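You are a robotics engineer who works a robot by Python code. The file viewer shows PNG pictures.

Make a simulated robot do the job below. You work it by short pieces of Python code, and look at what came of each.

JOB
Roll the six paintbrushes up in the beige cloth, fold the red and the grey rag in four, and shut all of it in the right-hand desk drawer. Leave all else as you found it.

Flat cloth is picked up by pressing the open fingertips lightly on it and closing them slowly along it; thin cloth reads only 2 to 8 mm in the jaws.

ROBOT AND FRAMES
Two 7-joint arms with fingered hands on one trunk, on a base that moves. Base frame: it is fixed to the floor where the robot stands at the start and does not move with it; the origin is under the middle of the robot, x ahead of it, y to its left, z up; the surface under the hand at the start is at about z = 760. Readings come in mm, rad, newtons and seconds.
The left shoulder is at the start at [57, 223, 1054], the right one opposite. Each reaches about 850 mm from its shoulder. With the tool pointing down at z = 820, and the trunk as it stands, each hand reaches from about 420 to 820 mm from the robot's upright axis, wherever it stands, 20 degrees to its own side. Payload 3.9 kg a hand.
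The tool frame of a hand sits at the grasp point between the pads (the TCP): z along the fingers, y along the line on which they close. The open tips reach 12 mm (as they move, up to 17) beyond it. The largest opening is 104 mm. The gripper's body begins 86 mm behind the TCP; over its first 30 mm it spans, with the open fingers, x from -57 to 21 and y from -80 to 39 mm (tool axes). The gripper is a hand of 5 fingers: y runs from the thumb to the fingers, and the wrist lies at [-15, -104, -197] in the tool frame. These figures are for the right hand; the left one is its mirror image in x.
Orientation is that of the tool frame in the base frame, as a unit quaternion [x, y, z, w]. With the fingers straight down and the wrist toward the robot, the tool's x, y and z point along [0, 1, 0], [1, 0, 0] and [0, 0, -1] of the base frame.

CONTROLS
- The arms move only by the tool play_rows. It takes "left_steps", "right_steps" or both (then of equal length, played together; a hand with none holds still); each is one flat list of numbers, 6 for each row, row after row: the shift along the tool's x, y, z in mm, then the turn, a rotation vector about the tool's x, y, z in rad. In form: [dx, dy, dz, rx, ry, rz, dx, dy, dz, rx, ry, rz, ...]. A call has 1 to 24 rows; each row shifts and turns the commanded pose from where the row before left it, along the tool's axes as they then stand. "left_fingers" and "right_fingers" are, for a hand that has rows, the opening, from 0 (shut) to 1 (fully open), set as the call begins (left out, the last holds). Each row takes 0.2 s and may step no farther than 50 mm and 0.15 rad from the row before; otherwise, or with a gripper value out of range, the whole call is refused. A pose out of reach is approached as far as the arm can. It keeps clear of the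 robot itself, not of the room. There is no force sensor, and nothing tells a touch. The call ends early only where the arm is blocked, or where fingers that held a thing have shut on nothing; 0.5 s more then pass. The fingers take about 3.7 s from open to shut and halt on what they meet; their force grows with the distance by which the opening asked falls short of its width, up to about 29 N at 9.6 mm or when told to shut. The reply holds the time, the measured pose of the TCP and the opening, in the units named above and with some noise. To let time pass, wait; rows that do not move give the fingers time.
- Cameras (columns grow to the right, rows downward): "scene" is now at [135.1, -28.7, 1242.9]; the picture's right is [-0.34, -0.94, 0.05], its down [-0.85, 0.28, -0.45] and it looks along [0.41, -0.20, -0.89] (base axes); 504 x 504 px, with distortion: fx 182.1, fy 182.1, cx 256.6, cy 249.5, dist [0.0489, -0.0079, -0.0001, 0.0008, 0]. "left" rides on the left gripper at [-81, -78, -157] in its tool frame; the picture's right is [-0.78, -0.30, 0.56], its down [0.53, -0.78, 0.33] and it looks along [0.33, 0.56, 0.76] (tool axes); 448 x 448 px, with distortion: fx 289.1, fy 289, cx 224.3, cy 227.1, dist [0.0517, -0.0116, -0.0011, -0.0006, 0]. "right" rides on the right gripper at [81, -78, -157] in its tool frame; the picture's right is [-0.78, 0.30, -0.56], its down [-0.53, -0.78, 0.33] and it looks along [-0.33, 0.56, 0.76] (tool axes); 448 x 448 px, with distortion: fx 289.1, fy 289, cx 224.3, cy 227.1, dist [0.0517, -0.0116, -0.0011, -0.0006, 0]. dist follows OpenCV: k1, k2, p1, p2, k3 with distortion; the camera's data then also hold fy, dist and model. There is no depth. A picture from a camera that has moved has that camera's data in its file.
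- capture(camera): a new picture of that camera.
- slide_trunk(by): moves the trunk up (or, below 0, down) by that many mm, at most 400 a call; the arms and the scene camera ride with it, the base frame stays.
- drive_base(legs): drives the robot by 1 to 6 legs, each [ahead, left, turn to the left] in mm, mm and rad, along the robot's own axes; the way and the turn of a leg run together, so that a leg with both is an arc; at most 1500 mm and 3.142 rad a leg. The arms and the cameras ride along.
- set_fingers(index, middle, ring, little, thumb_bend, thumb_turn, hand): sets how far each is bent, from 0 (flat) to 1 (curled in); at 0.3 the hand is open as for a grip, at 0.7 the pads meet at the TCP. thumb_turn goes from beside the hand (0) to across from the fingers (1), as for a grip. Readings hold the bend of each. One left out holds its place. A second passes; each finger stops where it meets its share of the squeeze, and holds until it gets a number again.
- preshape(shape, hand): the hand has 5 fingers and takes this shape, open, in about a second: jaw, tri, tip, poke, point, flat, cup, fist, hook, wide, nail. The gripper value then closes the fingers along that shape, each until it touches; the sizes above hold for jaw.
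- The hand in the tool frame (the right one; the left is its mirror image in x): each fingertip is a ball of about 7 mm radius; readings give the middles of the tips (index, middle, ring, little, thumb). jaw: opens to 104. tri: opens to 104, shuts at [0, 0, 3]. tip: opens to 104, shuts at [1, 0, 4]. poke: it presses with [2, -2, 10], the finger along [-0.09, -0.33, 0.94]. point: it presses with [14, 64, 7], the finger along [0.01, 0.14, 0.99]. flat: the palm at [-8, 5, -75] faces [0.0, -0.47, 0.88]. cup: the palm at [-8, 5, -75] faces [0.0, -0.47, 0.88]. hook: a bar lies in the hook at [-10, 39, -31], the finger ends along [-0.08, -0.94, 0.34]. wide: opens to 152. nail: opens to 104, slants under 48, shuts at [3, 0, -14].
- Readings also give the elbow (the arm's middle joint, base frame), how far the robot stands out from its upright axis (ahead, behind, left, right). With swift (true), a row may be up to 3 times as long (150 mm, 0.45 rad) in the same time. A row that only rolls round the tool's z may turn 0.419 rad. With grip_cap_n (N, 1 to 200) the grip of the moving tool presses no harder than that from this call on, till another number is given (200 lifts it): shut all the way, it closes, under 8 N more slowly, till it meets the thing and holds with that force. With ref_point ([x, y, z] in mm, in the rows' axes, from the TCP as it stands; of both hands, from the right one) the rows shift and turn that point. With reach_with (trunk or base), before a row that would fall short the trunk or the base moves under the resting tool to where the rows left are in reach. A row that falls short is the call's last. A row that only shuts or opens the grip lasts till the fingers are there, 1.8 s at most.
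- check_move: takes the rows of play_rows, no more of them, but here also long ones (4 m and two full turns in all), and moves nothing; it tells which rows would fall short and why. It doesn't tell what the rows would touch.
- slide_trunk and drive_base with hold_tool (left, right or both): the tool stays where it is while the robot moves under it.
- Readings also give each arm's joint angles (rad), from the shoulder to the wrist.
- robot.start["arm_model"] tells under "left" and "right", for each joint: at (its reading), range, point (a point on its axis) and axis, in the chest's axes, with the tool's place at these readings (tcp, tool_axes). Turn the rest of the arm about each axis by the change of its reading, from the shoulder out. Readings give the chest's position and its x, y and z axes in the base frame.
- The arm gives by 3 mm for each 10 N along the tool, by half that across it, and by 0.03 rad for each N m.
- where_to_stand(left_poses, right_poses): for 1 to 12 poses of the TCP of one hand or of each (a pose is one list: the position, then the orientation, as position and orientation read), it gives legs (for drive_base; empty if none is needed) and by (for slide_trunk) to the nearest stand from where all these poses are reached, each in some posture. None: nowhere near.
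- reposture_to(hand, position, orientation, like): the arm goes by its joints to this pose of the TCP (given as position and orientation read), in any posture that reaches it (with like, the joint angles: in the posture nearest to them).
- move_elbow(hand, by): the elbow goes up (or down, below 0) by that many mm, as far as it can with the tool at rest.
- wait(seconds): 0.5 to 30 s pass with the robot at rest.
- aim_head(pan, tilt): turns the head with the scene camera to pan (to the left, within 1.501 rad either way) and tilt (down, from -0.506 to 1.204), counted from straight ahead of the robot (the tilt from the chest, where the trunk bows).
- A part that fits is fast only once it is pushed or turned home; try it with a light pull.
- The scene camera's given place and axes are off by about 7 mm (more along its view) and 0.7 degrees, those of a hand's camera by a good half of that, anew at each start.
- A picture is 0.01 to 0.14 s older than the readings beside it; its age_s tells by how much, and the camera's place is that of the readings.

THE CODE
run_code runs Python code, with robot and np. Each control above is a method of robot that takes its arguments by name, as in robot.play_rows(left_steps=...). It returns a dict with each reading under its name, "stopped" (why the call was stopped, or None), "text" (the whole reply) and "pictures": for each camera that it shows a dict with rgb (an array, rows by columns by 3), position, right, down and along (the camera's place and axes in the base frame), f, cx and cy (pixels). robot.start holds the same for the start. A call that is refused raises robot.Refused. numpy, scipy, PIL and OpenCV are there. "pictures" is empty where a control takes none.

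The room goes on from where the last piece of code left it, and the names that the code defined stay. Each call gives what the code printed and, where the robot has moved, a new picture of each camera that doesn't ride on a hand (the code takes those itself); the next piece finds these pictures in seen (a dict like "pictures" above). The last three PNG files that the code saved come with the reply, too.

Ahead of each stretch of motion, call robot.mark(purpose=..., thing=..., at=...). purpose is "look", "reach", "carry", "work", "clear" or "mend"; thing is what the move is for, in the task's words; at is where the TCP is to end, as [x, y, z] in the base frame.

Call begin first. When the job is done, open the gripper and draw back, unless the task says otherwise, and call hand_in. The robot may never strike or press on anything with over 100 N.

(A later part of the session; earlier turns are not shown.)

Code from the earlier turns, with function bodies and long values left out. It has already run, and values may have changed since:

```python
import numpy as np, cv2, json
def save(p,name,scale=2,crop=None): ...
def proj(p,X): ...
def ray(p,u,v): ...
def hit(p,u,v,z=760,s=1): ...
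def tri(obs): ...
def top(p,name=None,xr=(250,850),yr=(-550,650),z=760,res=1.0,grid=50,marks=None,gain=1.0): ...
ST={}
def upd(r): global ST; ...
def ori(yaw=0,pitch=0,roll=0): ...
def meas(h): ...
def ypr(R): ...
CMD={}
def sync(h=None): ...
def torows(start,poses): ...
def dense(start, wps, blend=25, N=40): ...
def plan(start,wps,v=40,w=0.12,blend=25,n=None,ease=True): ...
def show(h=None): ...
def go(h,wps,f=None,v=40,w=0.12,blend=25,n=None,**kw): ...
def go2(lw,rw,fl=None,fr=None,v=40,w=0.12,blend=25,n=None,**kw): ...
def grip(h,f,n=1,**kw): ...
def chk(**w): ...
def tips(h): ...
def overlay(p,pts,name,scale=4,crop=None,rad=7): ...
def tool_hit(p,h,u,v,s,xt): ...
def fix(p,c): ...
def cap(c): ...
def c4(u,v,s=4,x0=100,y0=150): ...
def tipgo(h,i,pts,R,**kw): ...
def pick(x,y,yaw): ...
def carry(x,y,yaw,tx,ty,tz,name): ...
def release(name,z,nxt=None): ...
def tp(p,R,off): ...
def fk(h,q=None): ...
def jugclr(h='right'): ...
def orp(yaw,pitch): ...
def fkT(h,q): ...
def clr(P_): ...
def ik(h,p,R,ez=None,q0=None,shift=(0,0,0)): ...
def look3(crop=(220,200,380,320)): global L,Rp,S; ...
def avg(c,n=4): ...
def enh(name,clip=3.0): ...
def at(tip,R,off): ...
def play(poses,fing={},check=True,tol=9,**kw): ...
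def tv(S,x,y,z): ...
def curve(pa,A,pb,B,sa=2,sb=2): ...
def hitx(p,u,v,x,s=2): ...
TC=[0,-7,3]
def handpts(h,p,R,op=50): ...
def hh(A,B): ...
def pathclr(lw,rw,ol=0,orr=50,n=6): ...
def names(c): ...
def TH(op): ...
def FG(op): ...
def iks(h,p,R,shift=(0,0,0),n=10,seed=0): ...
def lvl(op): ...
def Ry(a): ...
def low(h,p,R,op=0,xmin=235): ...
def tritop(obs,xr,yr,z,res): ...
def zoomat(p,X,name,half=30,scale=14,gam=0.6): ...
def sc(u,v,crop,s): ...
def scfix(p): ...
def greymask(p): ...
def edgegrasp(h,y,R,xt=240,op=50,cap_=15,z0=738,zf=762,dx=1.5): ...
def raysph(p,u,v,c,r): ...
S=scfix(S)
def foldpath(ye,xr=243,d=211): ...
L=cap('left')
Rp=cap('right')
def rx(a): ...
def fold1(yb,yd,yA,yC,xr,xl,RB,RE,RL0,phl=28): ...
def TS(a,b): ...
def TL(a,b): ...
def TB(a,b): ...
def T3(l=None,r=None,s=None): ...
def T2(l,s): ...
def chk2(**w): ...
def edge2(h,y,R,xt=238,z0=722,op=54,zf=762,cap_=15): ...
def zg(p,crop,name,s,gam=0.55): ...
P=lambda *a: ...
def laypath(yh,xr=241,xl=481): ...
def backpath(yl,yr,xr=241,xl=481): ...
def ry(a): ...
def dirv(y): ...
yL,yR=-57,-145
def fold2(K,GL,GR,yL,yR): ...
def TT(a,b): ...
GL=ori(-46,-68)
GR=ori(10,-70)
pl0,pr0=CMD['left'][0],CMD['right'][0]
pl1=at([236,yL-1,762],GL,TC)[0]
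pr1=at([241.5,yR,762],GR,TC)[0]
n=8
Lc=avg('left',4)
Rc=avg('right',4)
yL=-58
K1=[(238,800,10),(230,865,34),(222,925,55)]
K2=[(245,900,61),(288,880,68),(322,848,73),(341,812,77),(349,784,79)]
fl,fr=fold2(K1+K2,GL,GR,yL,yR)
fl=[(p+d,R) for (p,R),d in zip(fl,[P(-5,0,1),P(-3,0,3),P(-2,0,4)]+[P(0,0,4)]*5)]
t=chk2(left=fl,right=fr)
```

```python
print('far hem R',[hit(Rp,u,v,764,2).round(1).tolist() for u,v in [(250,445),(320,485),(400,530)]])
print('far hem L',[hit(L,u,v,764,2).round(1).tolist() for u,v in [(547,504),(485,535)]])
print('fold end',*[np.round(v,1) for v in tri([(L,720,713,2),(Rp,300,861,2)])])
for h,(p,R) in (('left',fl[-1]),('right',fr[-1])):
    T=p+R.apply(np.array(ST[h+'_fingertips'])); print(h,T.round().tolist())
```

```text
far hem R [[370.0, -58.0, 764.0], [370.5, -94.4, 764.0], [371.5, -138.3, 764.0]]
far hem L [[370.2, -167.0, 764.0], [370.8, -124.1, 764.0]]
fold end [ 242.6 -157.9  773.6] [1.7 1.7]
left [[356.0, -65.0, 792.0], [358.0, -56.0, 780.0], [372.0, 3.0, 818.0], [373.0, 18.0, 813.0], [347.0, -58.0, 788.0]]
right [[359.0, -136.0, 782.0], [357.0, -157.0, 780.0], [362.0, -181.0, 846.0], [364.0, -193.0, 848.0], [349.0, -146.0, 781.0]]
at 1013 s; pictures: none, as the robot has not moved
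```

```python
K3=[(341,812,77),(351,782,80)]
el,er=fold2(K3,GL,GR,yL+1,yR); el=[(p+P(-1,0,4),R) for p,R in el]
t=chk2(left=el,right=er); print(t)
if 'short' not in t:
    robot.mark(purpose='work',thing='second fold of the grey rag',at=[358,-145,784])
    go2(el,er,v=9,blend=10)
    show(); print(jugclr())
    look3((210,190,320,300))
```

```text
every row is in reach
left [356.3 -55.2 787.9] [-15.7   5.4 -45.3] err [-1.2  1.7  0.5] open 0.0 elbow [40.0, 209.0, 813.0] q [ 0.79  0.44 -0.39  1.57  1.19 -1.26  0.45]
right [ 357.7 -142.3  784.3] [ 3.9  9.4 10.2] err [-0.7  2.8  0.6] open 0.0 elbow [138.0, -449.0, 906.0] q [ 1.26  0.3  -1.09  1.58  0.75 -1.48  1.06]
(60, array([ 318., -186.,  935.]))
at 1015 s; pictures: scene, a.png, b.png, c.png
```

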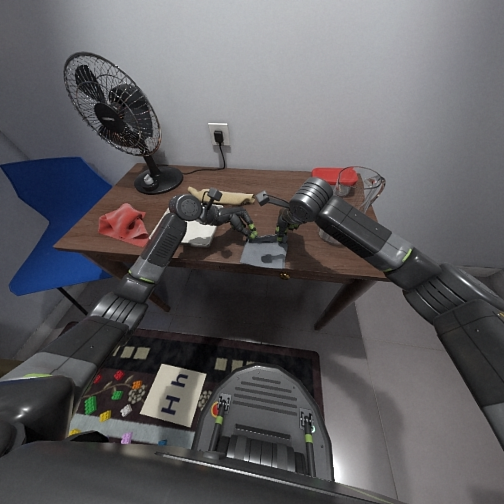

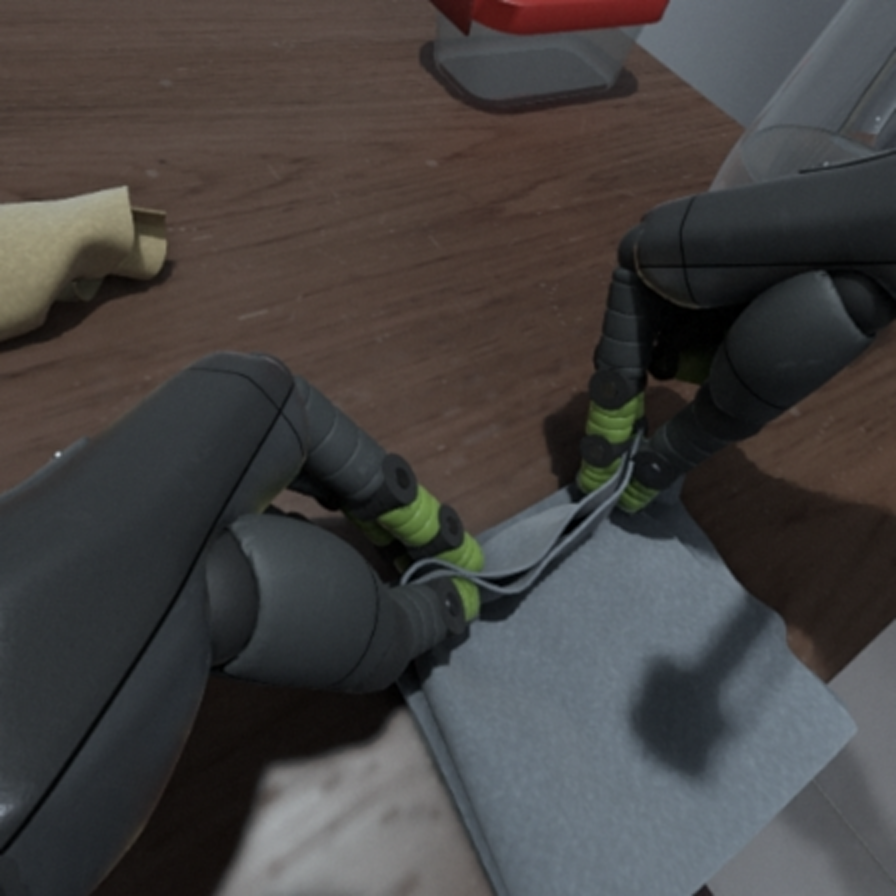

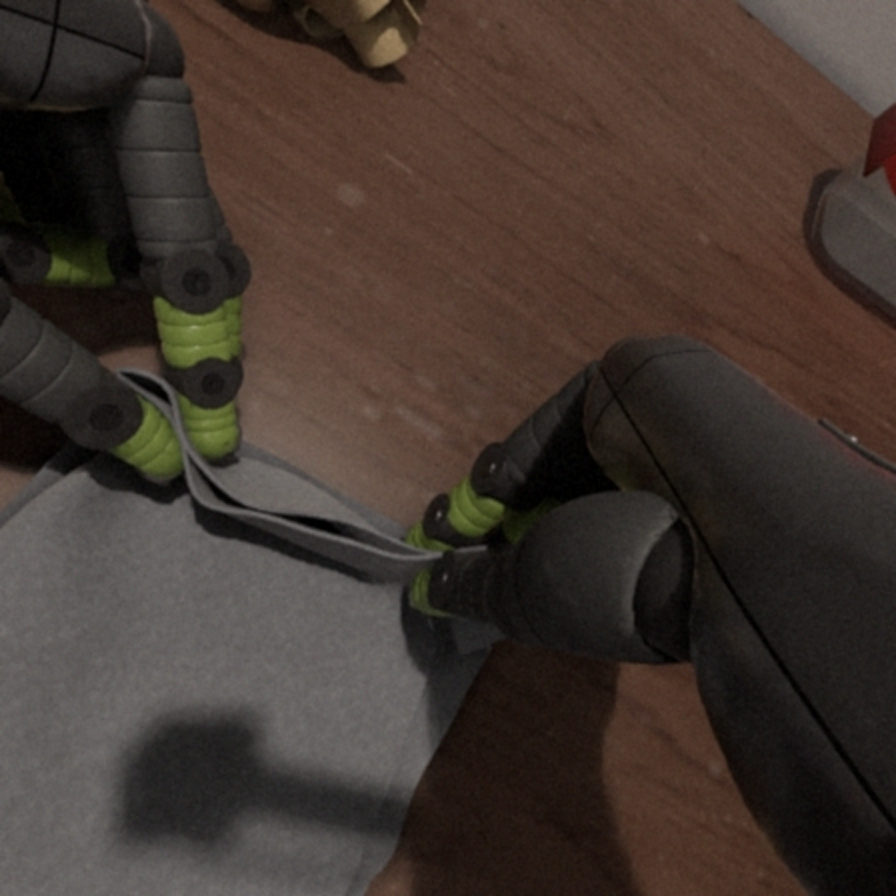

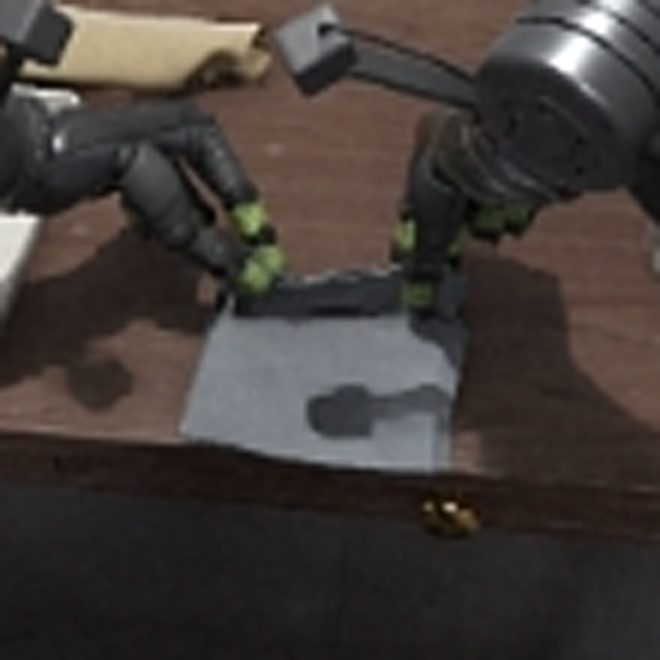

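```python
cs=(210,190,320,300); SF=scfix(S)
print('fold right end',*[np.round(v,1) for v in tri([(L,857,728,2),(SF,*sc(432,470,cs,6),1)])],[hit(L,857,728,z,2).round() for z in (762,767,772)])
print('fold line',[hit(L,u,v,767,2).round() for u,v in [(780,810),(700,888)]],[hit(SF,*sc(u,v,cs,6),767).round() for u,v in [(183,432),(300,458),(440,470)]])
print('hem outer',*[np.round(v,1) for v in tri([(L,520,590,2),(Rp,205,502,2)])])
print('hem end',*[np.round(v,1) for v in tri([(L,625,490,2),(Rp,425,556,2)])])
print('loop tip',*[np.round(v,1) for v in tri([(L,405,575,2),(Rp,122,373,2)])])
print('far hem',[hit(Rp,u,v,764,2).round(1).tolist() for u,v in [(250,447),(380,515)]])
```

```text
fold right end [ 244.3 -161.4  770.4] [0.8 0.8] [array([ 242., -170.,  762.]), array([ 243., -165.,  767.]), array([ 245., -161.,  772.])]
fold line [array([ 243., -119.,  767.]), array([244., -80., 767.])] [array([251., -32., 767.]), array([244., -94., 767.]), array([ 246., -165.,  767.])]
hem outer [337.6 -70.1 799.1] [0.3 0.3]
hem end [ 352.8 -130.1  796.1] [3.2 3.2]
loop tip [354.3 -37.6 810. ] [0.8 0.8]
far hem [[367.2, -66.7, 764.0], [369.8, -116.6, 764.0]]
at 1015 s; pictures: none, as the robot has not moved
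```

```python
pl,Rl=CMD['left']; pr,Rr_=CMD['right']
go2([(pl+P(-13,1,2),Rl)],[(pr+P(-10,0,1),Rr_)],v=5)
robot.mark(purpose='clear',thing='grey rag, folded in four',at=[330,-150,860])
pl,Rl=CMD['left']; pr,Rr_=CMD['right']
play({'left':[(pl,Rl)]*3,'right':[(pr,Rr_)]*3},{'left':0.24,'right':0.24})
lw=[(pl+P(20,0,6),Rl),(pl+P(28,12,35),Rl),(P(320,40,880),ori(-25,-10,-20))]
rw=[(pr+P(16,0,7),Rr_),(pr+P(20,4,35),ori(2,2,6)),(P(320,-140,875),ori(0,-10,0))]
print(chk2(left=lw,right=rw),[clr(ik('right',*w)[2]) for w in rw],min(pathclr(lw,rw,25,25)))
go2(lw,rw,v=[9,14,25],blend=10)
show()
Sa=avg('scene',6); La=avg('left',3); Ra=avg('right',3)
top(La,'a.png',xr=(200,420),yr=(-210,10),z=770,res=0.25,grid=20)
save(Ra,'b.png',2); save(Sa,'c.png',9,(210,200,320,300))
```

```text
every row is in reach [58, 81, 130] 57
left [319.4  42.  880.9] [-25.1  -9.7 -19.8] err [-0.6  2.   0.9] open 23.7 elbow [16.0, 290.0, 861.0] q [ 0.82  0.73 -0.28  1.93  1.21 -1.37  0.27]
right [ 319.3 -137.4  875.4] [  0.2 -10.1  -0. ] err [-0.7  2.6  0.4] open 26.7 elbow [156.0, -438.0, 944.0] q [ 1.39  0.27 -1.2   1.93  0.48 -1.8   1.28]
at 1021 s; pictures: scene, a.png, b.png, c.png
```

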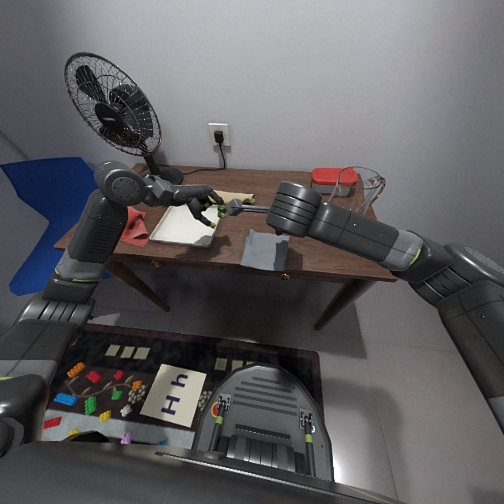

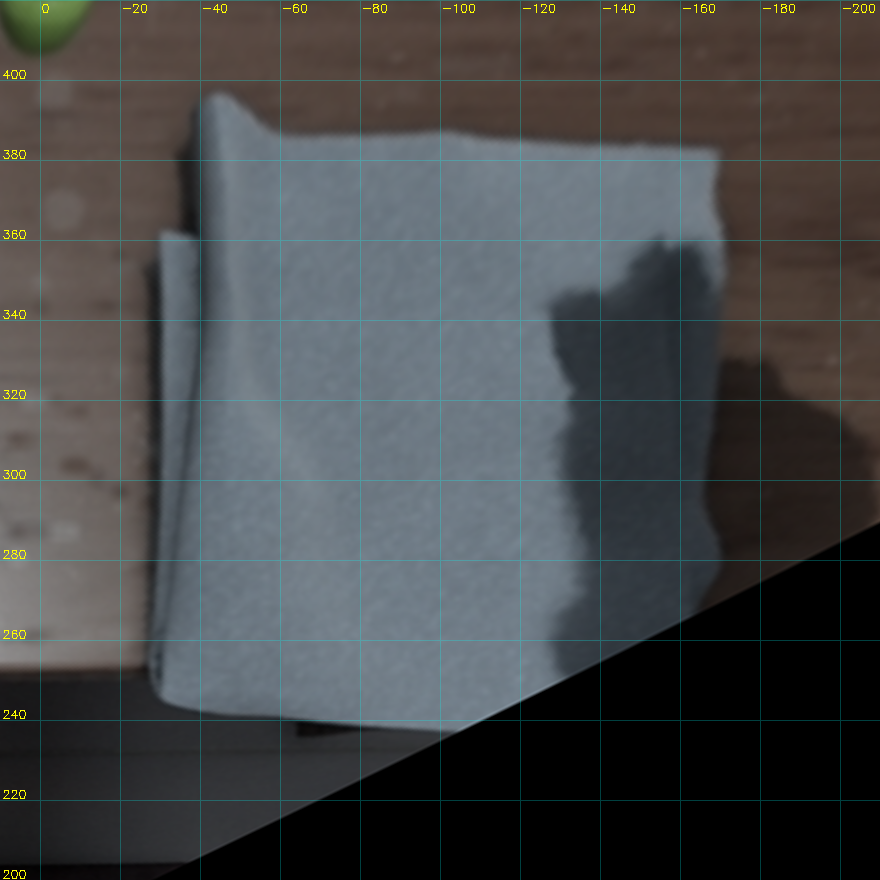

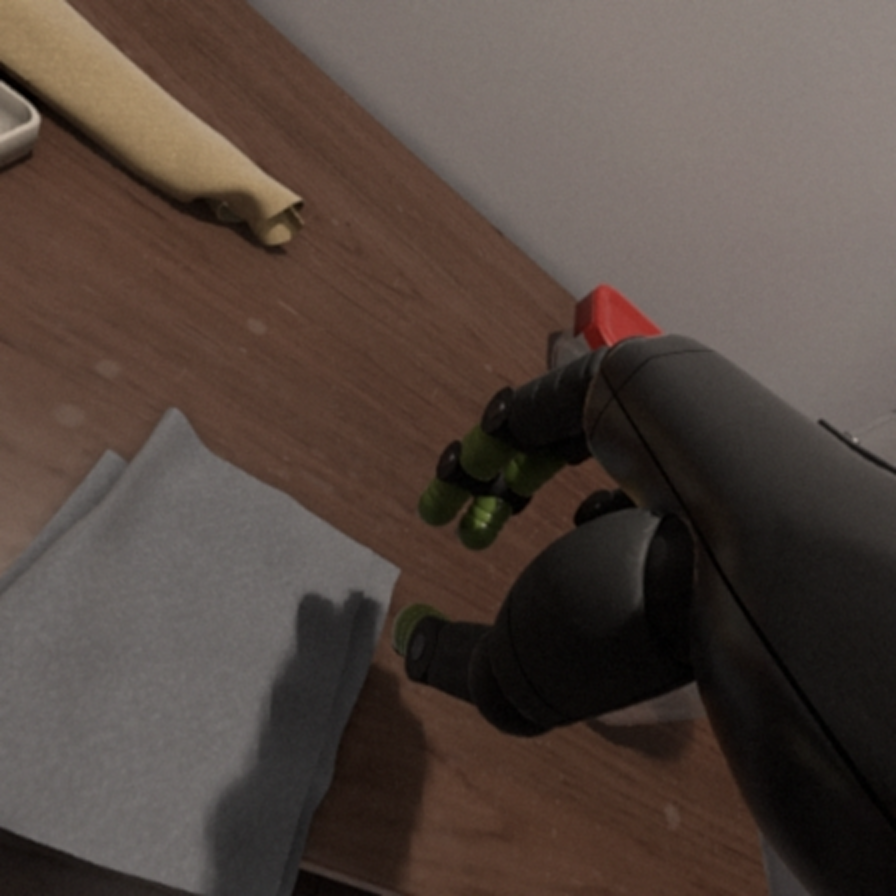

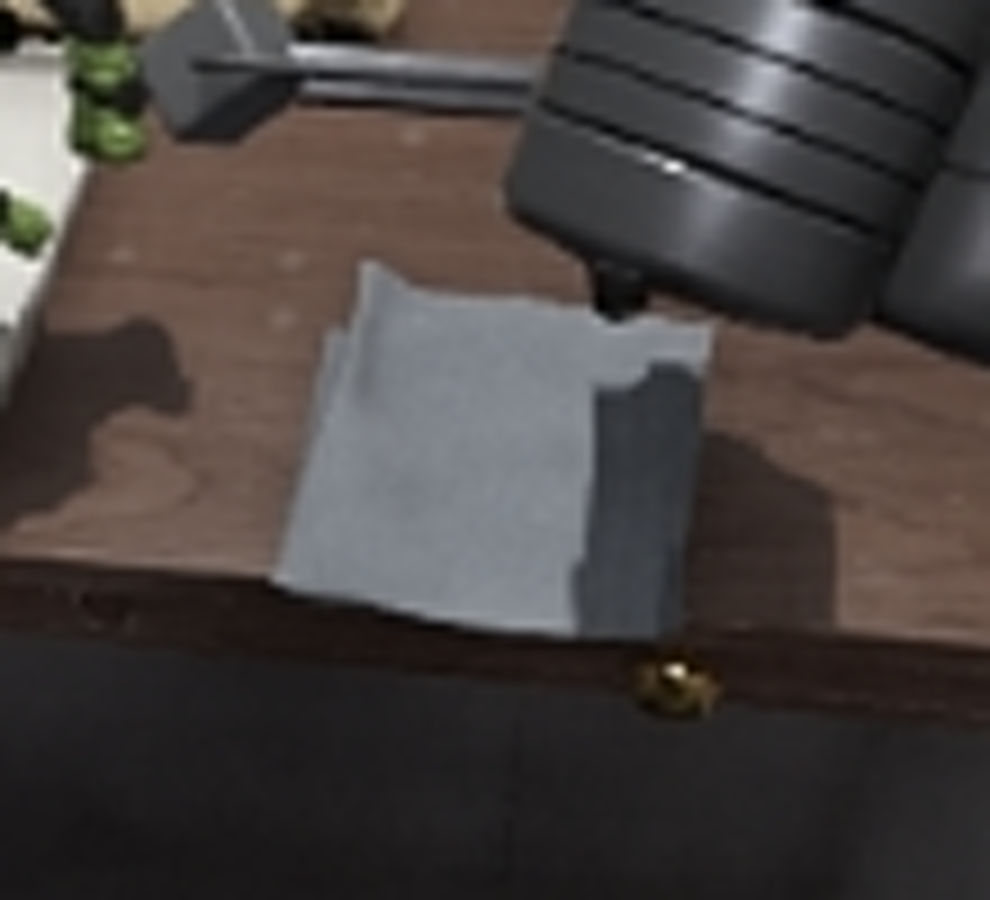

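```python
robot.mark(purpose='reach',thing='red rag',at=[250,400,880])
r=upd(robot.drive_base(legs=[[0,135,0]])); sync(); print(ST['robot x, y, heading'])
lw=[(P(262,440,885),ori(-12,-18,0))]; rw=[(P(235,60,880),ori(30,-30,0))]
t=chk2(left=lw,right=rw); print(t)
if 'short' not in t:
    go2(lw,rw,fl=0.4,v=40)
    show()
    Sa=avg('scene',6); La=avg('left',4); Ra=avg('right',4)
    save(La,'a.png',2); save(Ra,'b.png',2); save(Sa,'c.png',10,(105,185,215,275))
```

```text
[-207.4, -17.2, 0.002]
every row is in reach
left [262.6 439.9 884.9] [-12.1 -18.1   0. ] err [ 0.6 -0.1 -0.1] open 38.6 elbow [-148.0, 484.0, 873.0] q [ 0.08  0.98  0.57  1.98  1.25 -1.21 -0.13]
right [234.5  59.4 879.7] [ 30.  -30.1  -0.2] err [-0.5 -0.6 -0.3] open 26.7 elbow [137.0, -337.0, 917.0] q [ 1.3   0.36 -1.39  2.28  0.14 -1.46  1.22]
at 1024 s; pictures: scene, a.png, b.png, c.png
```

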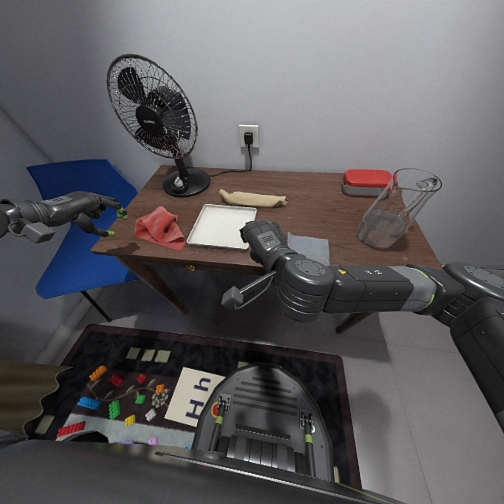

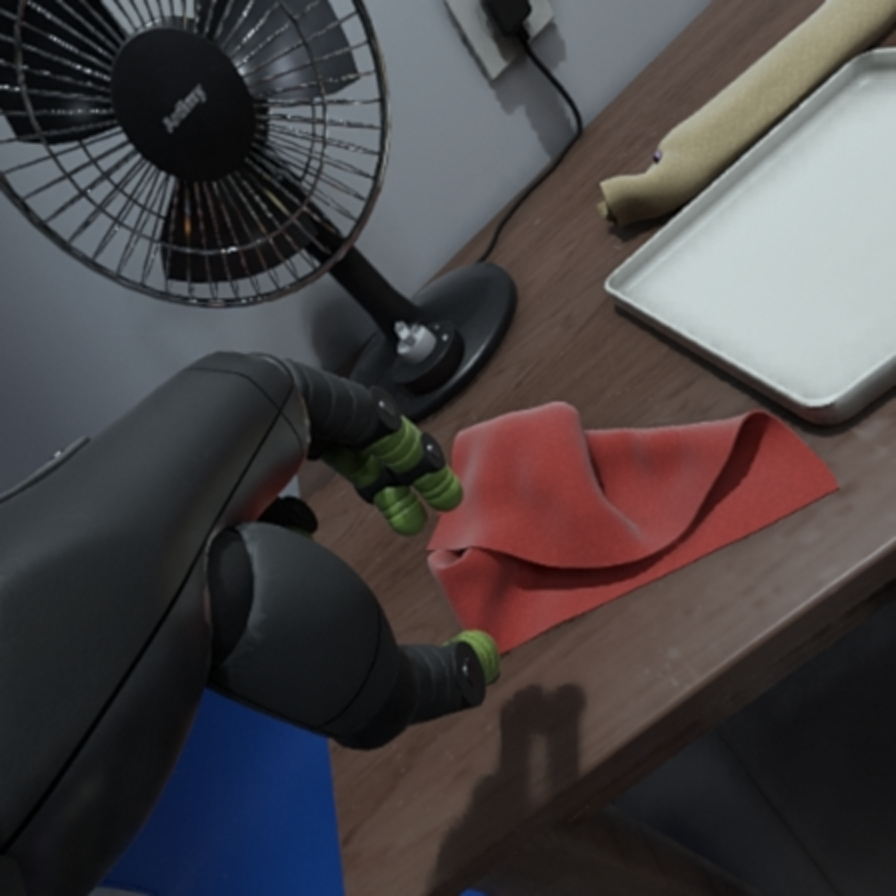

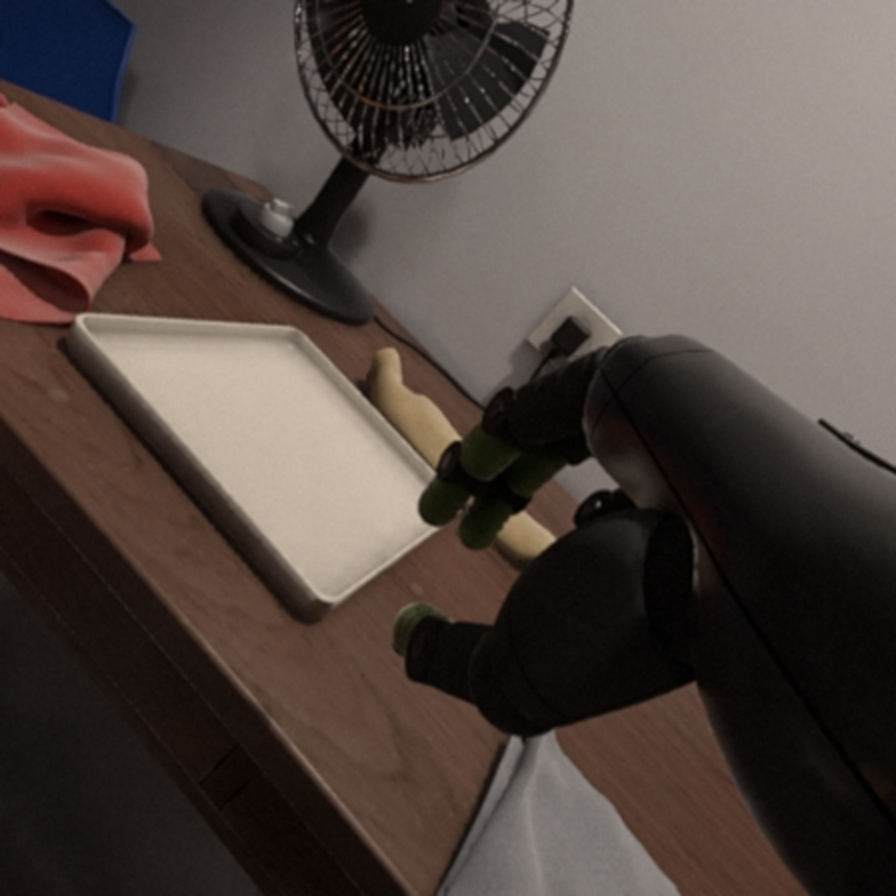

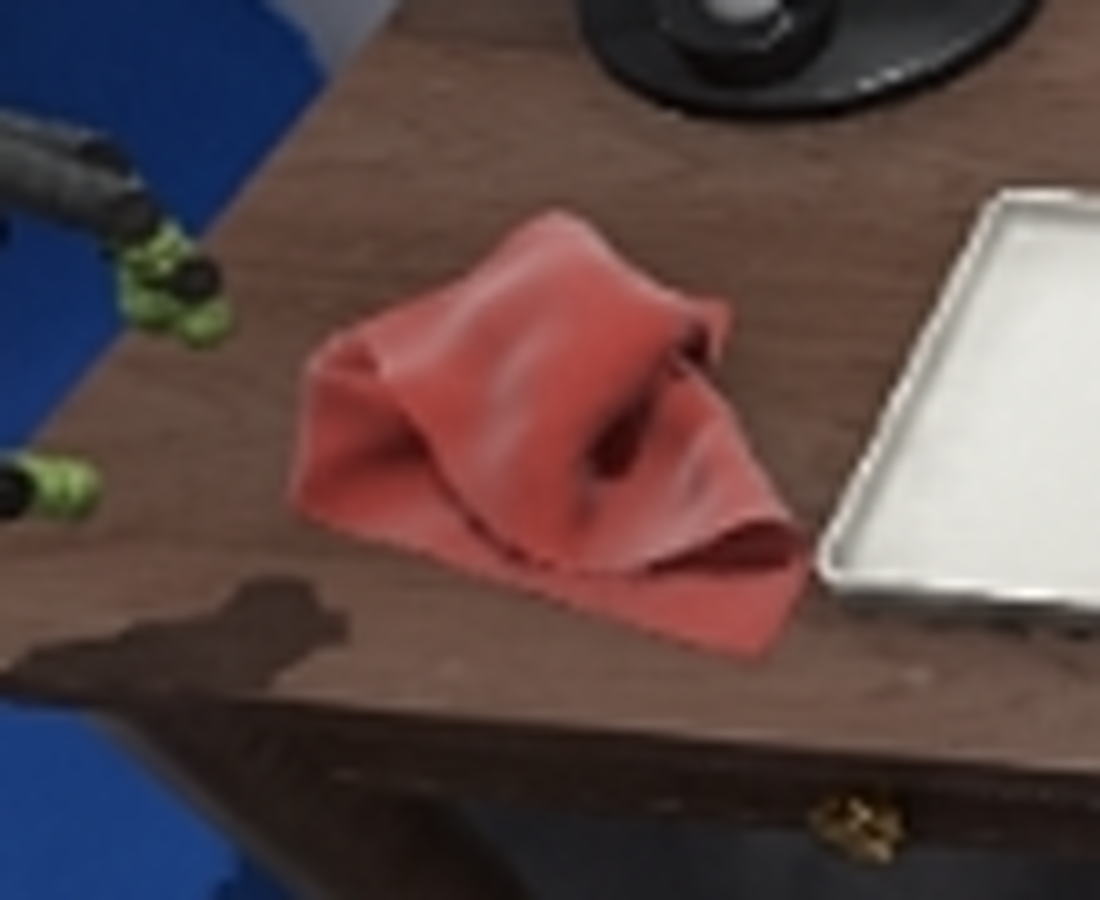

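```python
La=avg('left',8); Sa=avg('scene',10)
save(La,'a.png',5,(200,185,430,340)); enh('a.png',3)
save(La,'b.png',16,(205,250,265,310)); enh('b.png',3)
save(Sa,'c.png',22,(128,205,172,247)); enh('c.png',3)
```

```text
at 1024 s; pictures: a.png, b.png, c.png
```

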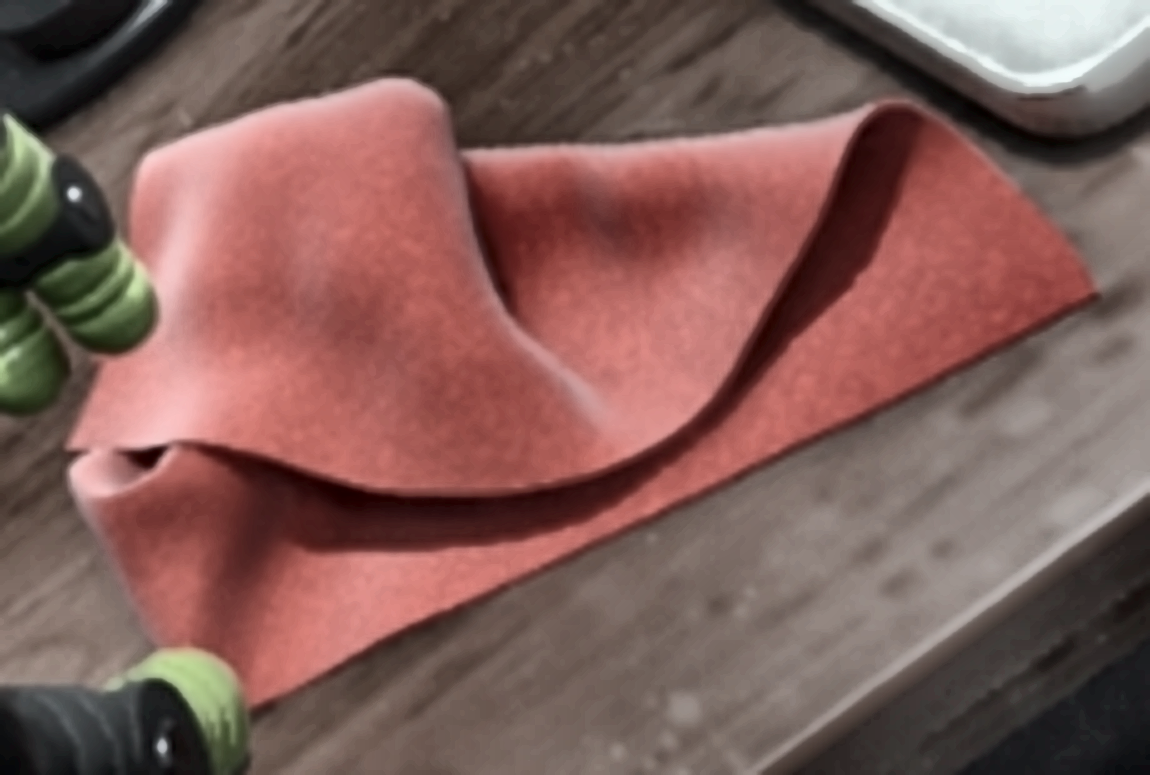

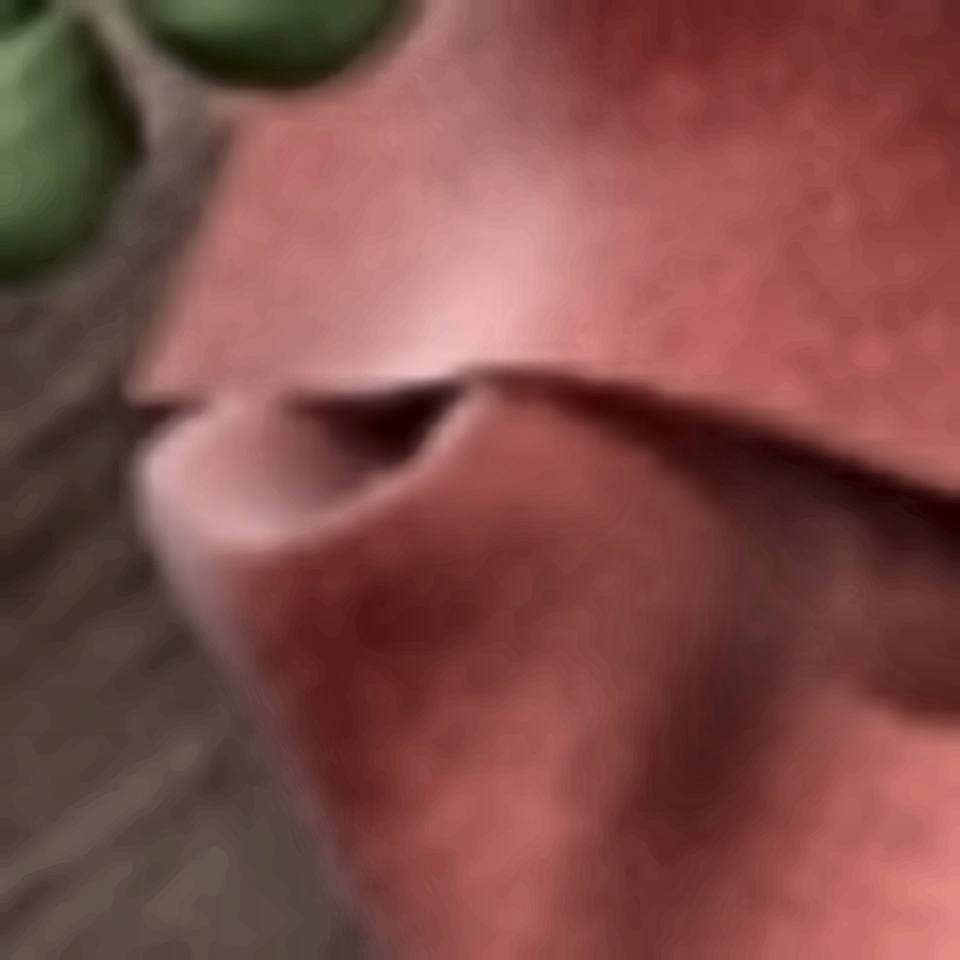

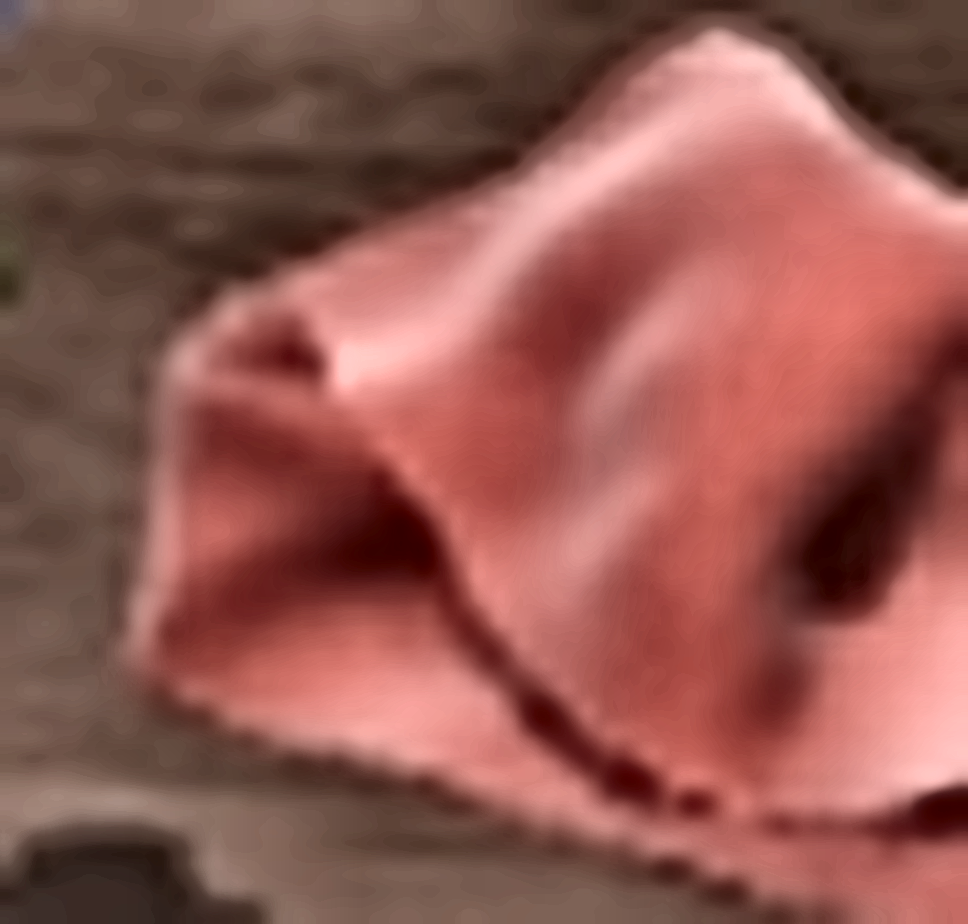

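```python
ca=(200,185,430,340); SF=scfix(Sa); cs=(105,185,215,275)
def TS(a,b): X,e=tri([(La,*sc(*a,ca,5),1),(SF,*sc(*b,cs,10),1)]); return X.round(1),np.round(e,1)
print('P1',hit(La,*sc(1098,295,ca,5),761).round(1),TS((1098,295),(757,657)))
print('arch',TS((885,105),(770,522)))
print('P2',TS((68,448),(350,325)))
print('hem mid',TS((640,455),(610,570)))
print('ridge top',TS((430,85),(690,310)), 'peak',TS((150,155),(555,210)))
print('ridge',TS((490,290),(590,440)))
save(Ra,'a.png',8,(0,40,110,175)); enh('a.png')
top(La,'b.png',xr=(250,500),yr=(280,560),z=785,res=0.28,grid=20)
```

```text
P1 [279.9 311.5 761. ] (array([279.6, 310.5, 755.4]), array([3.2, 3.2]))
arch (array([316.1, 311.3, 783.4]), array([3.4, 3.4]))
P2 (array([367.5, 479.3, 804.5]), array([3.7, 3.7]))
hem mid (array([318.6, 386.5, 742.7]), array([3.8, 3.8]))
ridge top (array([392.7, 366.7, 798.6]), array([1., 1.])) peak (array([424.7, 427.1, 812.6]), array([2.6, 2.6]))
ridge (array([341.6, 386.5, 785.4]), array([3., 3.]))
at 1024 s; pictures: a.png, b.png
```

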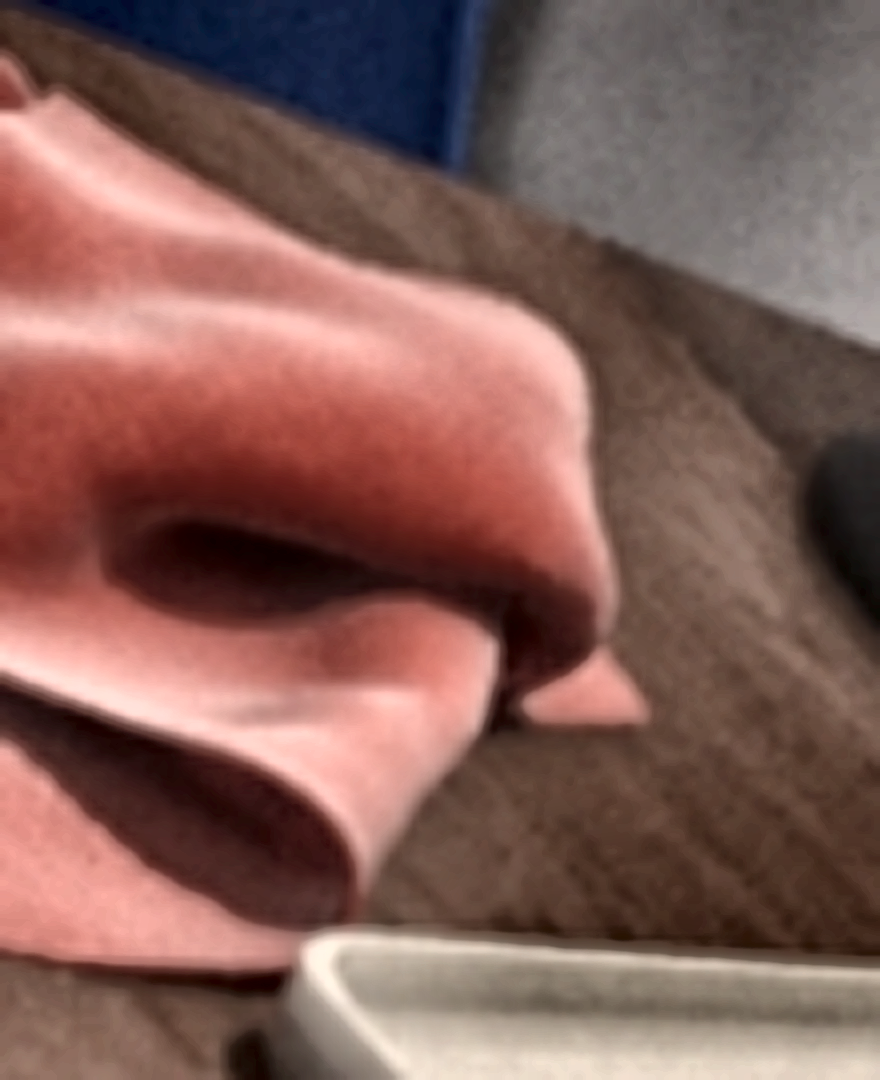

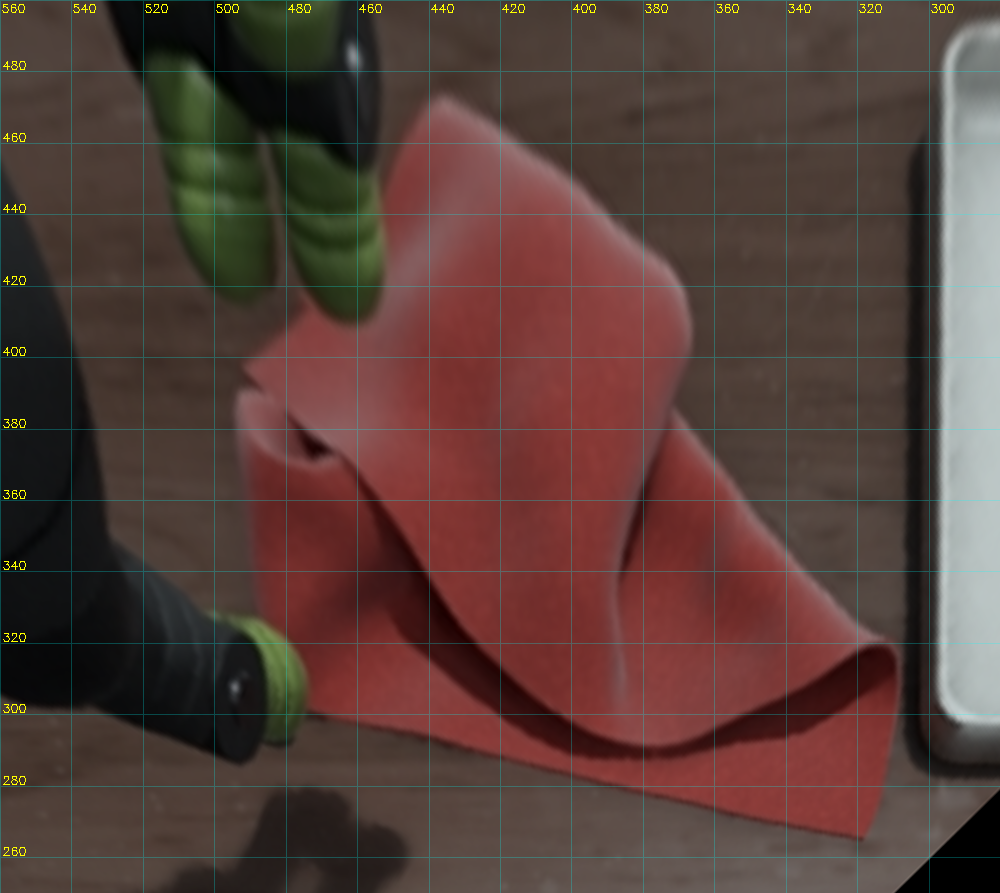

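```python
print(TC)
look3()
show()
```

```text
[0, -7, 3]
left [262.6 439.9 884.9] [-12.1 -18.1   0. ] err [ 0.6 -0.1 -0.1] open 38.6 elbow [-148.0, 484.0, 873.0] q [ 0.08  0.98  0.57  1.98  1.25 -1.21 -0.13]
right [234.5  59.4 879.7] [ 30.  -30.1  -0.2] err [-0.5 -0.6 -0.3] open 26.7 elbow [137.0, -337.0, 917.0] q [ 1.3   0.36 -1.39  2.28  0.14 -1.46  1.22]
at 1024 s; pictures: a.png, b.png, c.png
```

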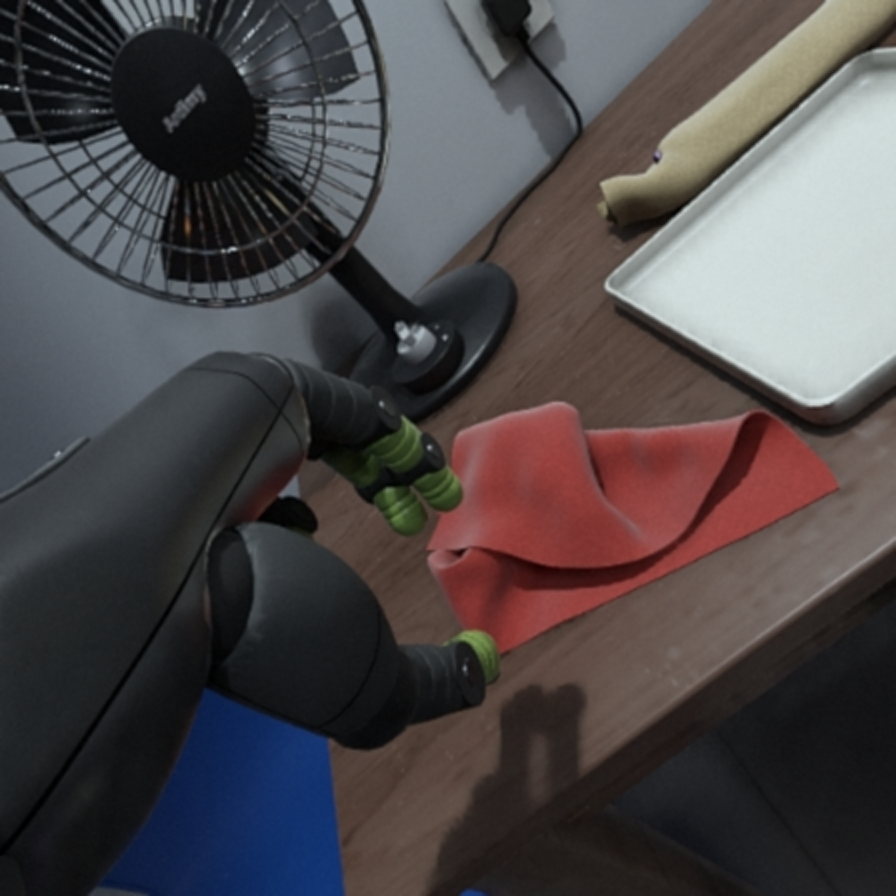

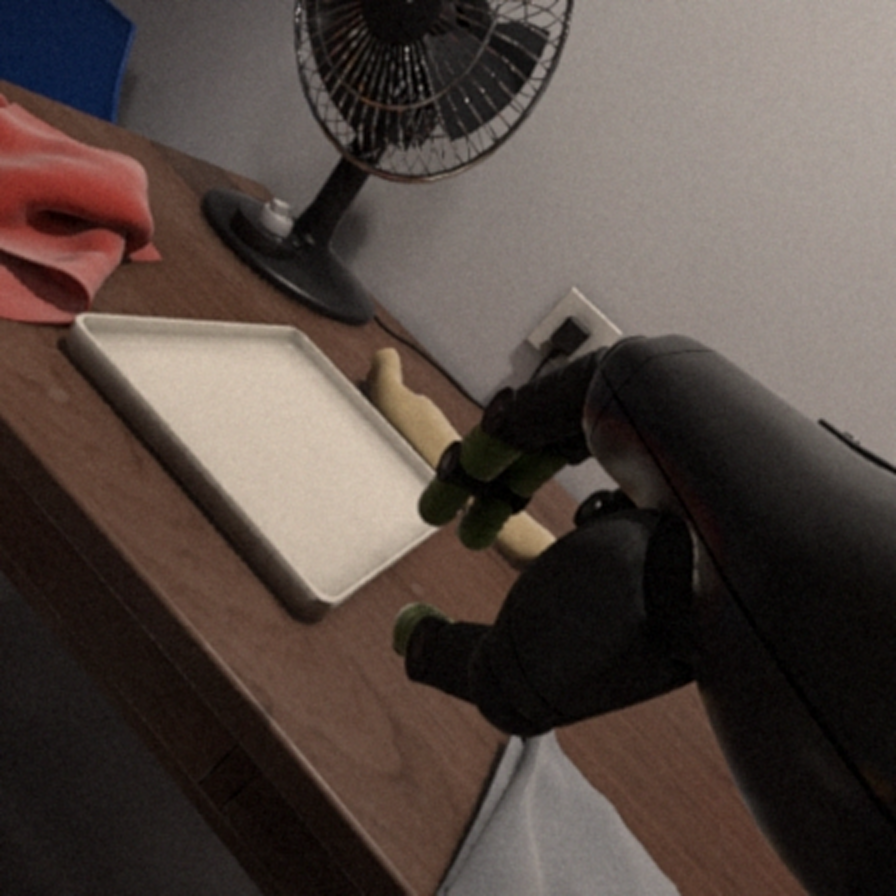

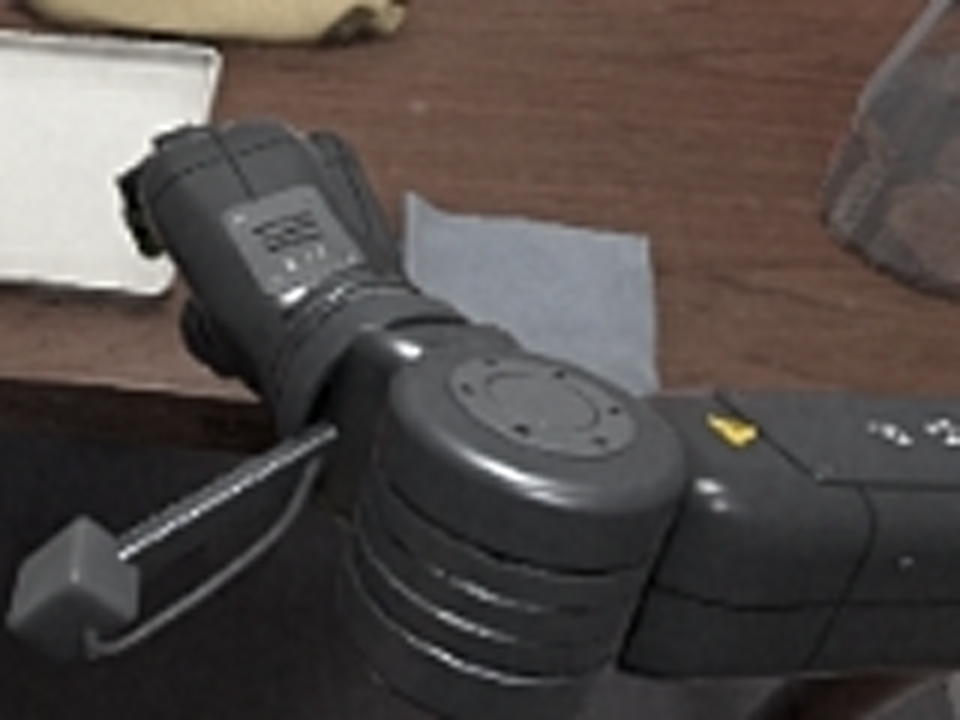

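```python
La=avg('left',4); Ra=avg('right',6)
zg(La,(200,185,430,340),'a.png',5,0.8)
zg(Ra,(0,40,110,175),'b.png',8,0.8)
S=avg('scene',4); print(proj(S,P(360,385,790)))
u,v=proj(S,P(360,400,780)).astype(int); save(S,'c.png',9,(max(0,u-50),v-50,u+50,v+50))
print(La['position'],Ra['position'],S['position'])
for X in [(342,387,785),(393,367,799),(370,482,803),(316,311,783),(308,385,770)]:
    print(X,(proj(La,P(*X))-[200,185])*5,(proj(Ra,P(*X))-[0,40])*8)
```

```text
[168.12401155 225.91847283]
[ 127.41943  381.54919 1008.1723 ] [ 70.14564  60.39348 978.46342] [ -44.6   -1.9 1248.7]
(342, 387, 785) [497.36372578 299.42765882] [211.31159542 531.39202812]
(393, 367, 799) [429.13275073  84.95307921] [612.80656163 608.96500145]
(370, 482, 803) [ 72.6792863  458.41553624] [66.95144582 91.24139378]
(316, 311, 783) [901.13772057 116.54544609] [352.95957763 866.8585557 ]
(308, 385, 770) [628.78911218 433.06449656] [-60.02244495 574.3350944 ]
at 1024 s; pictures: a.png, b.png, c.png
```

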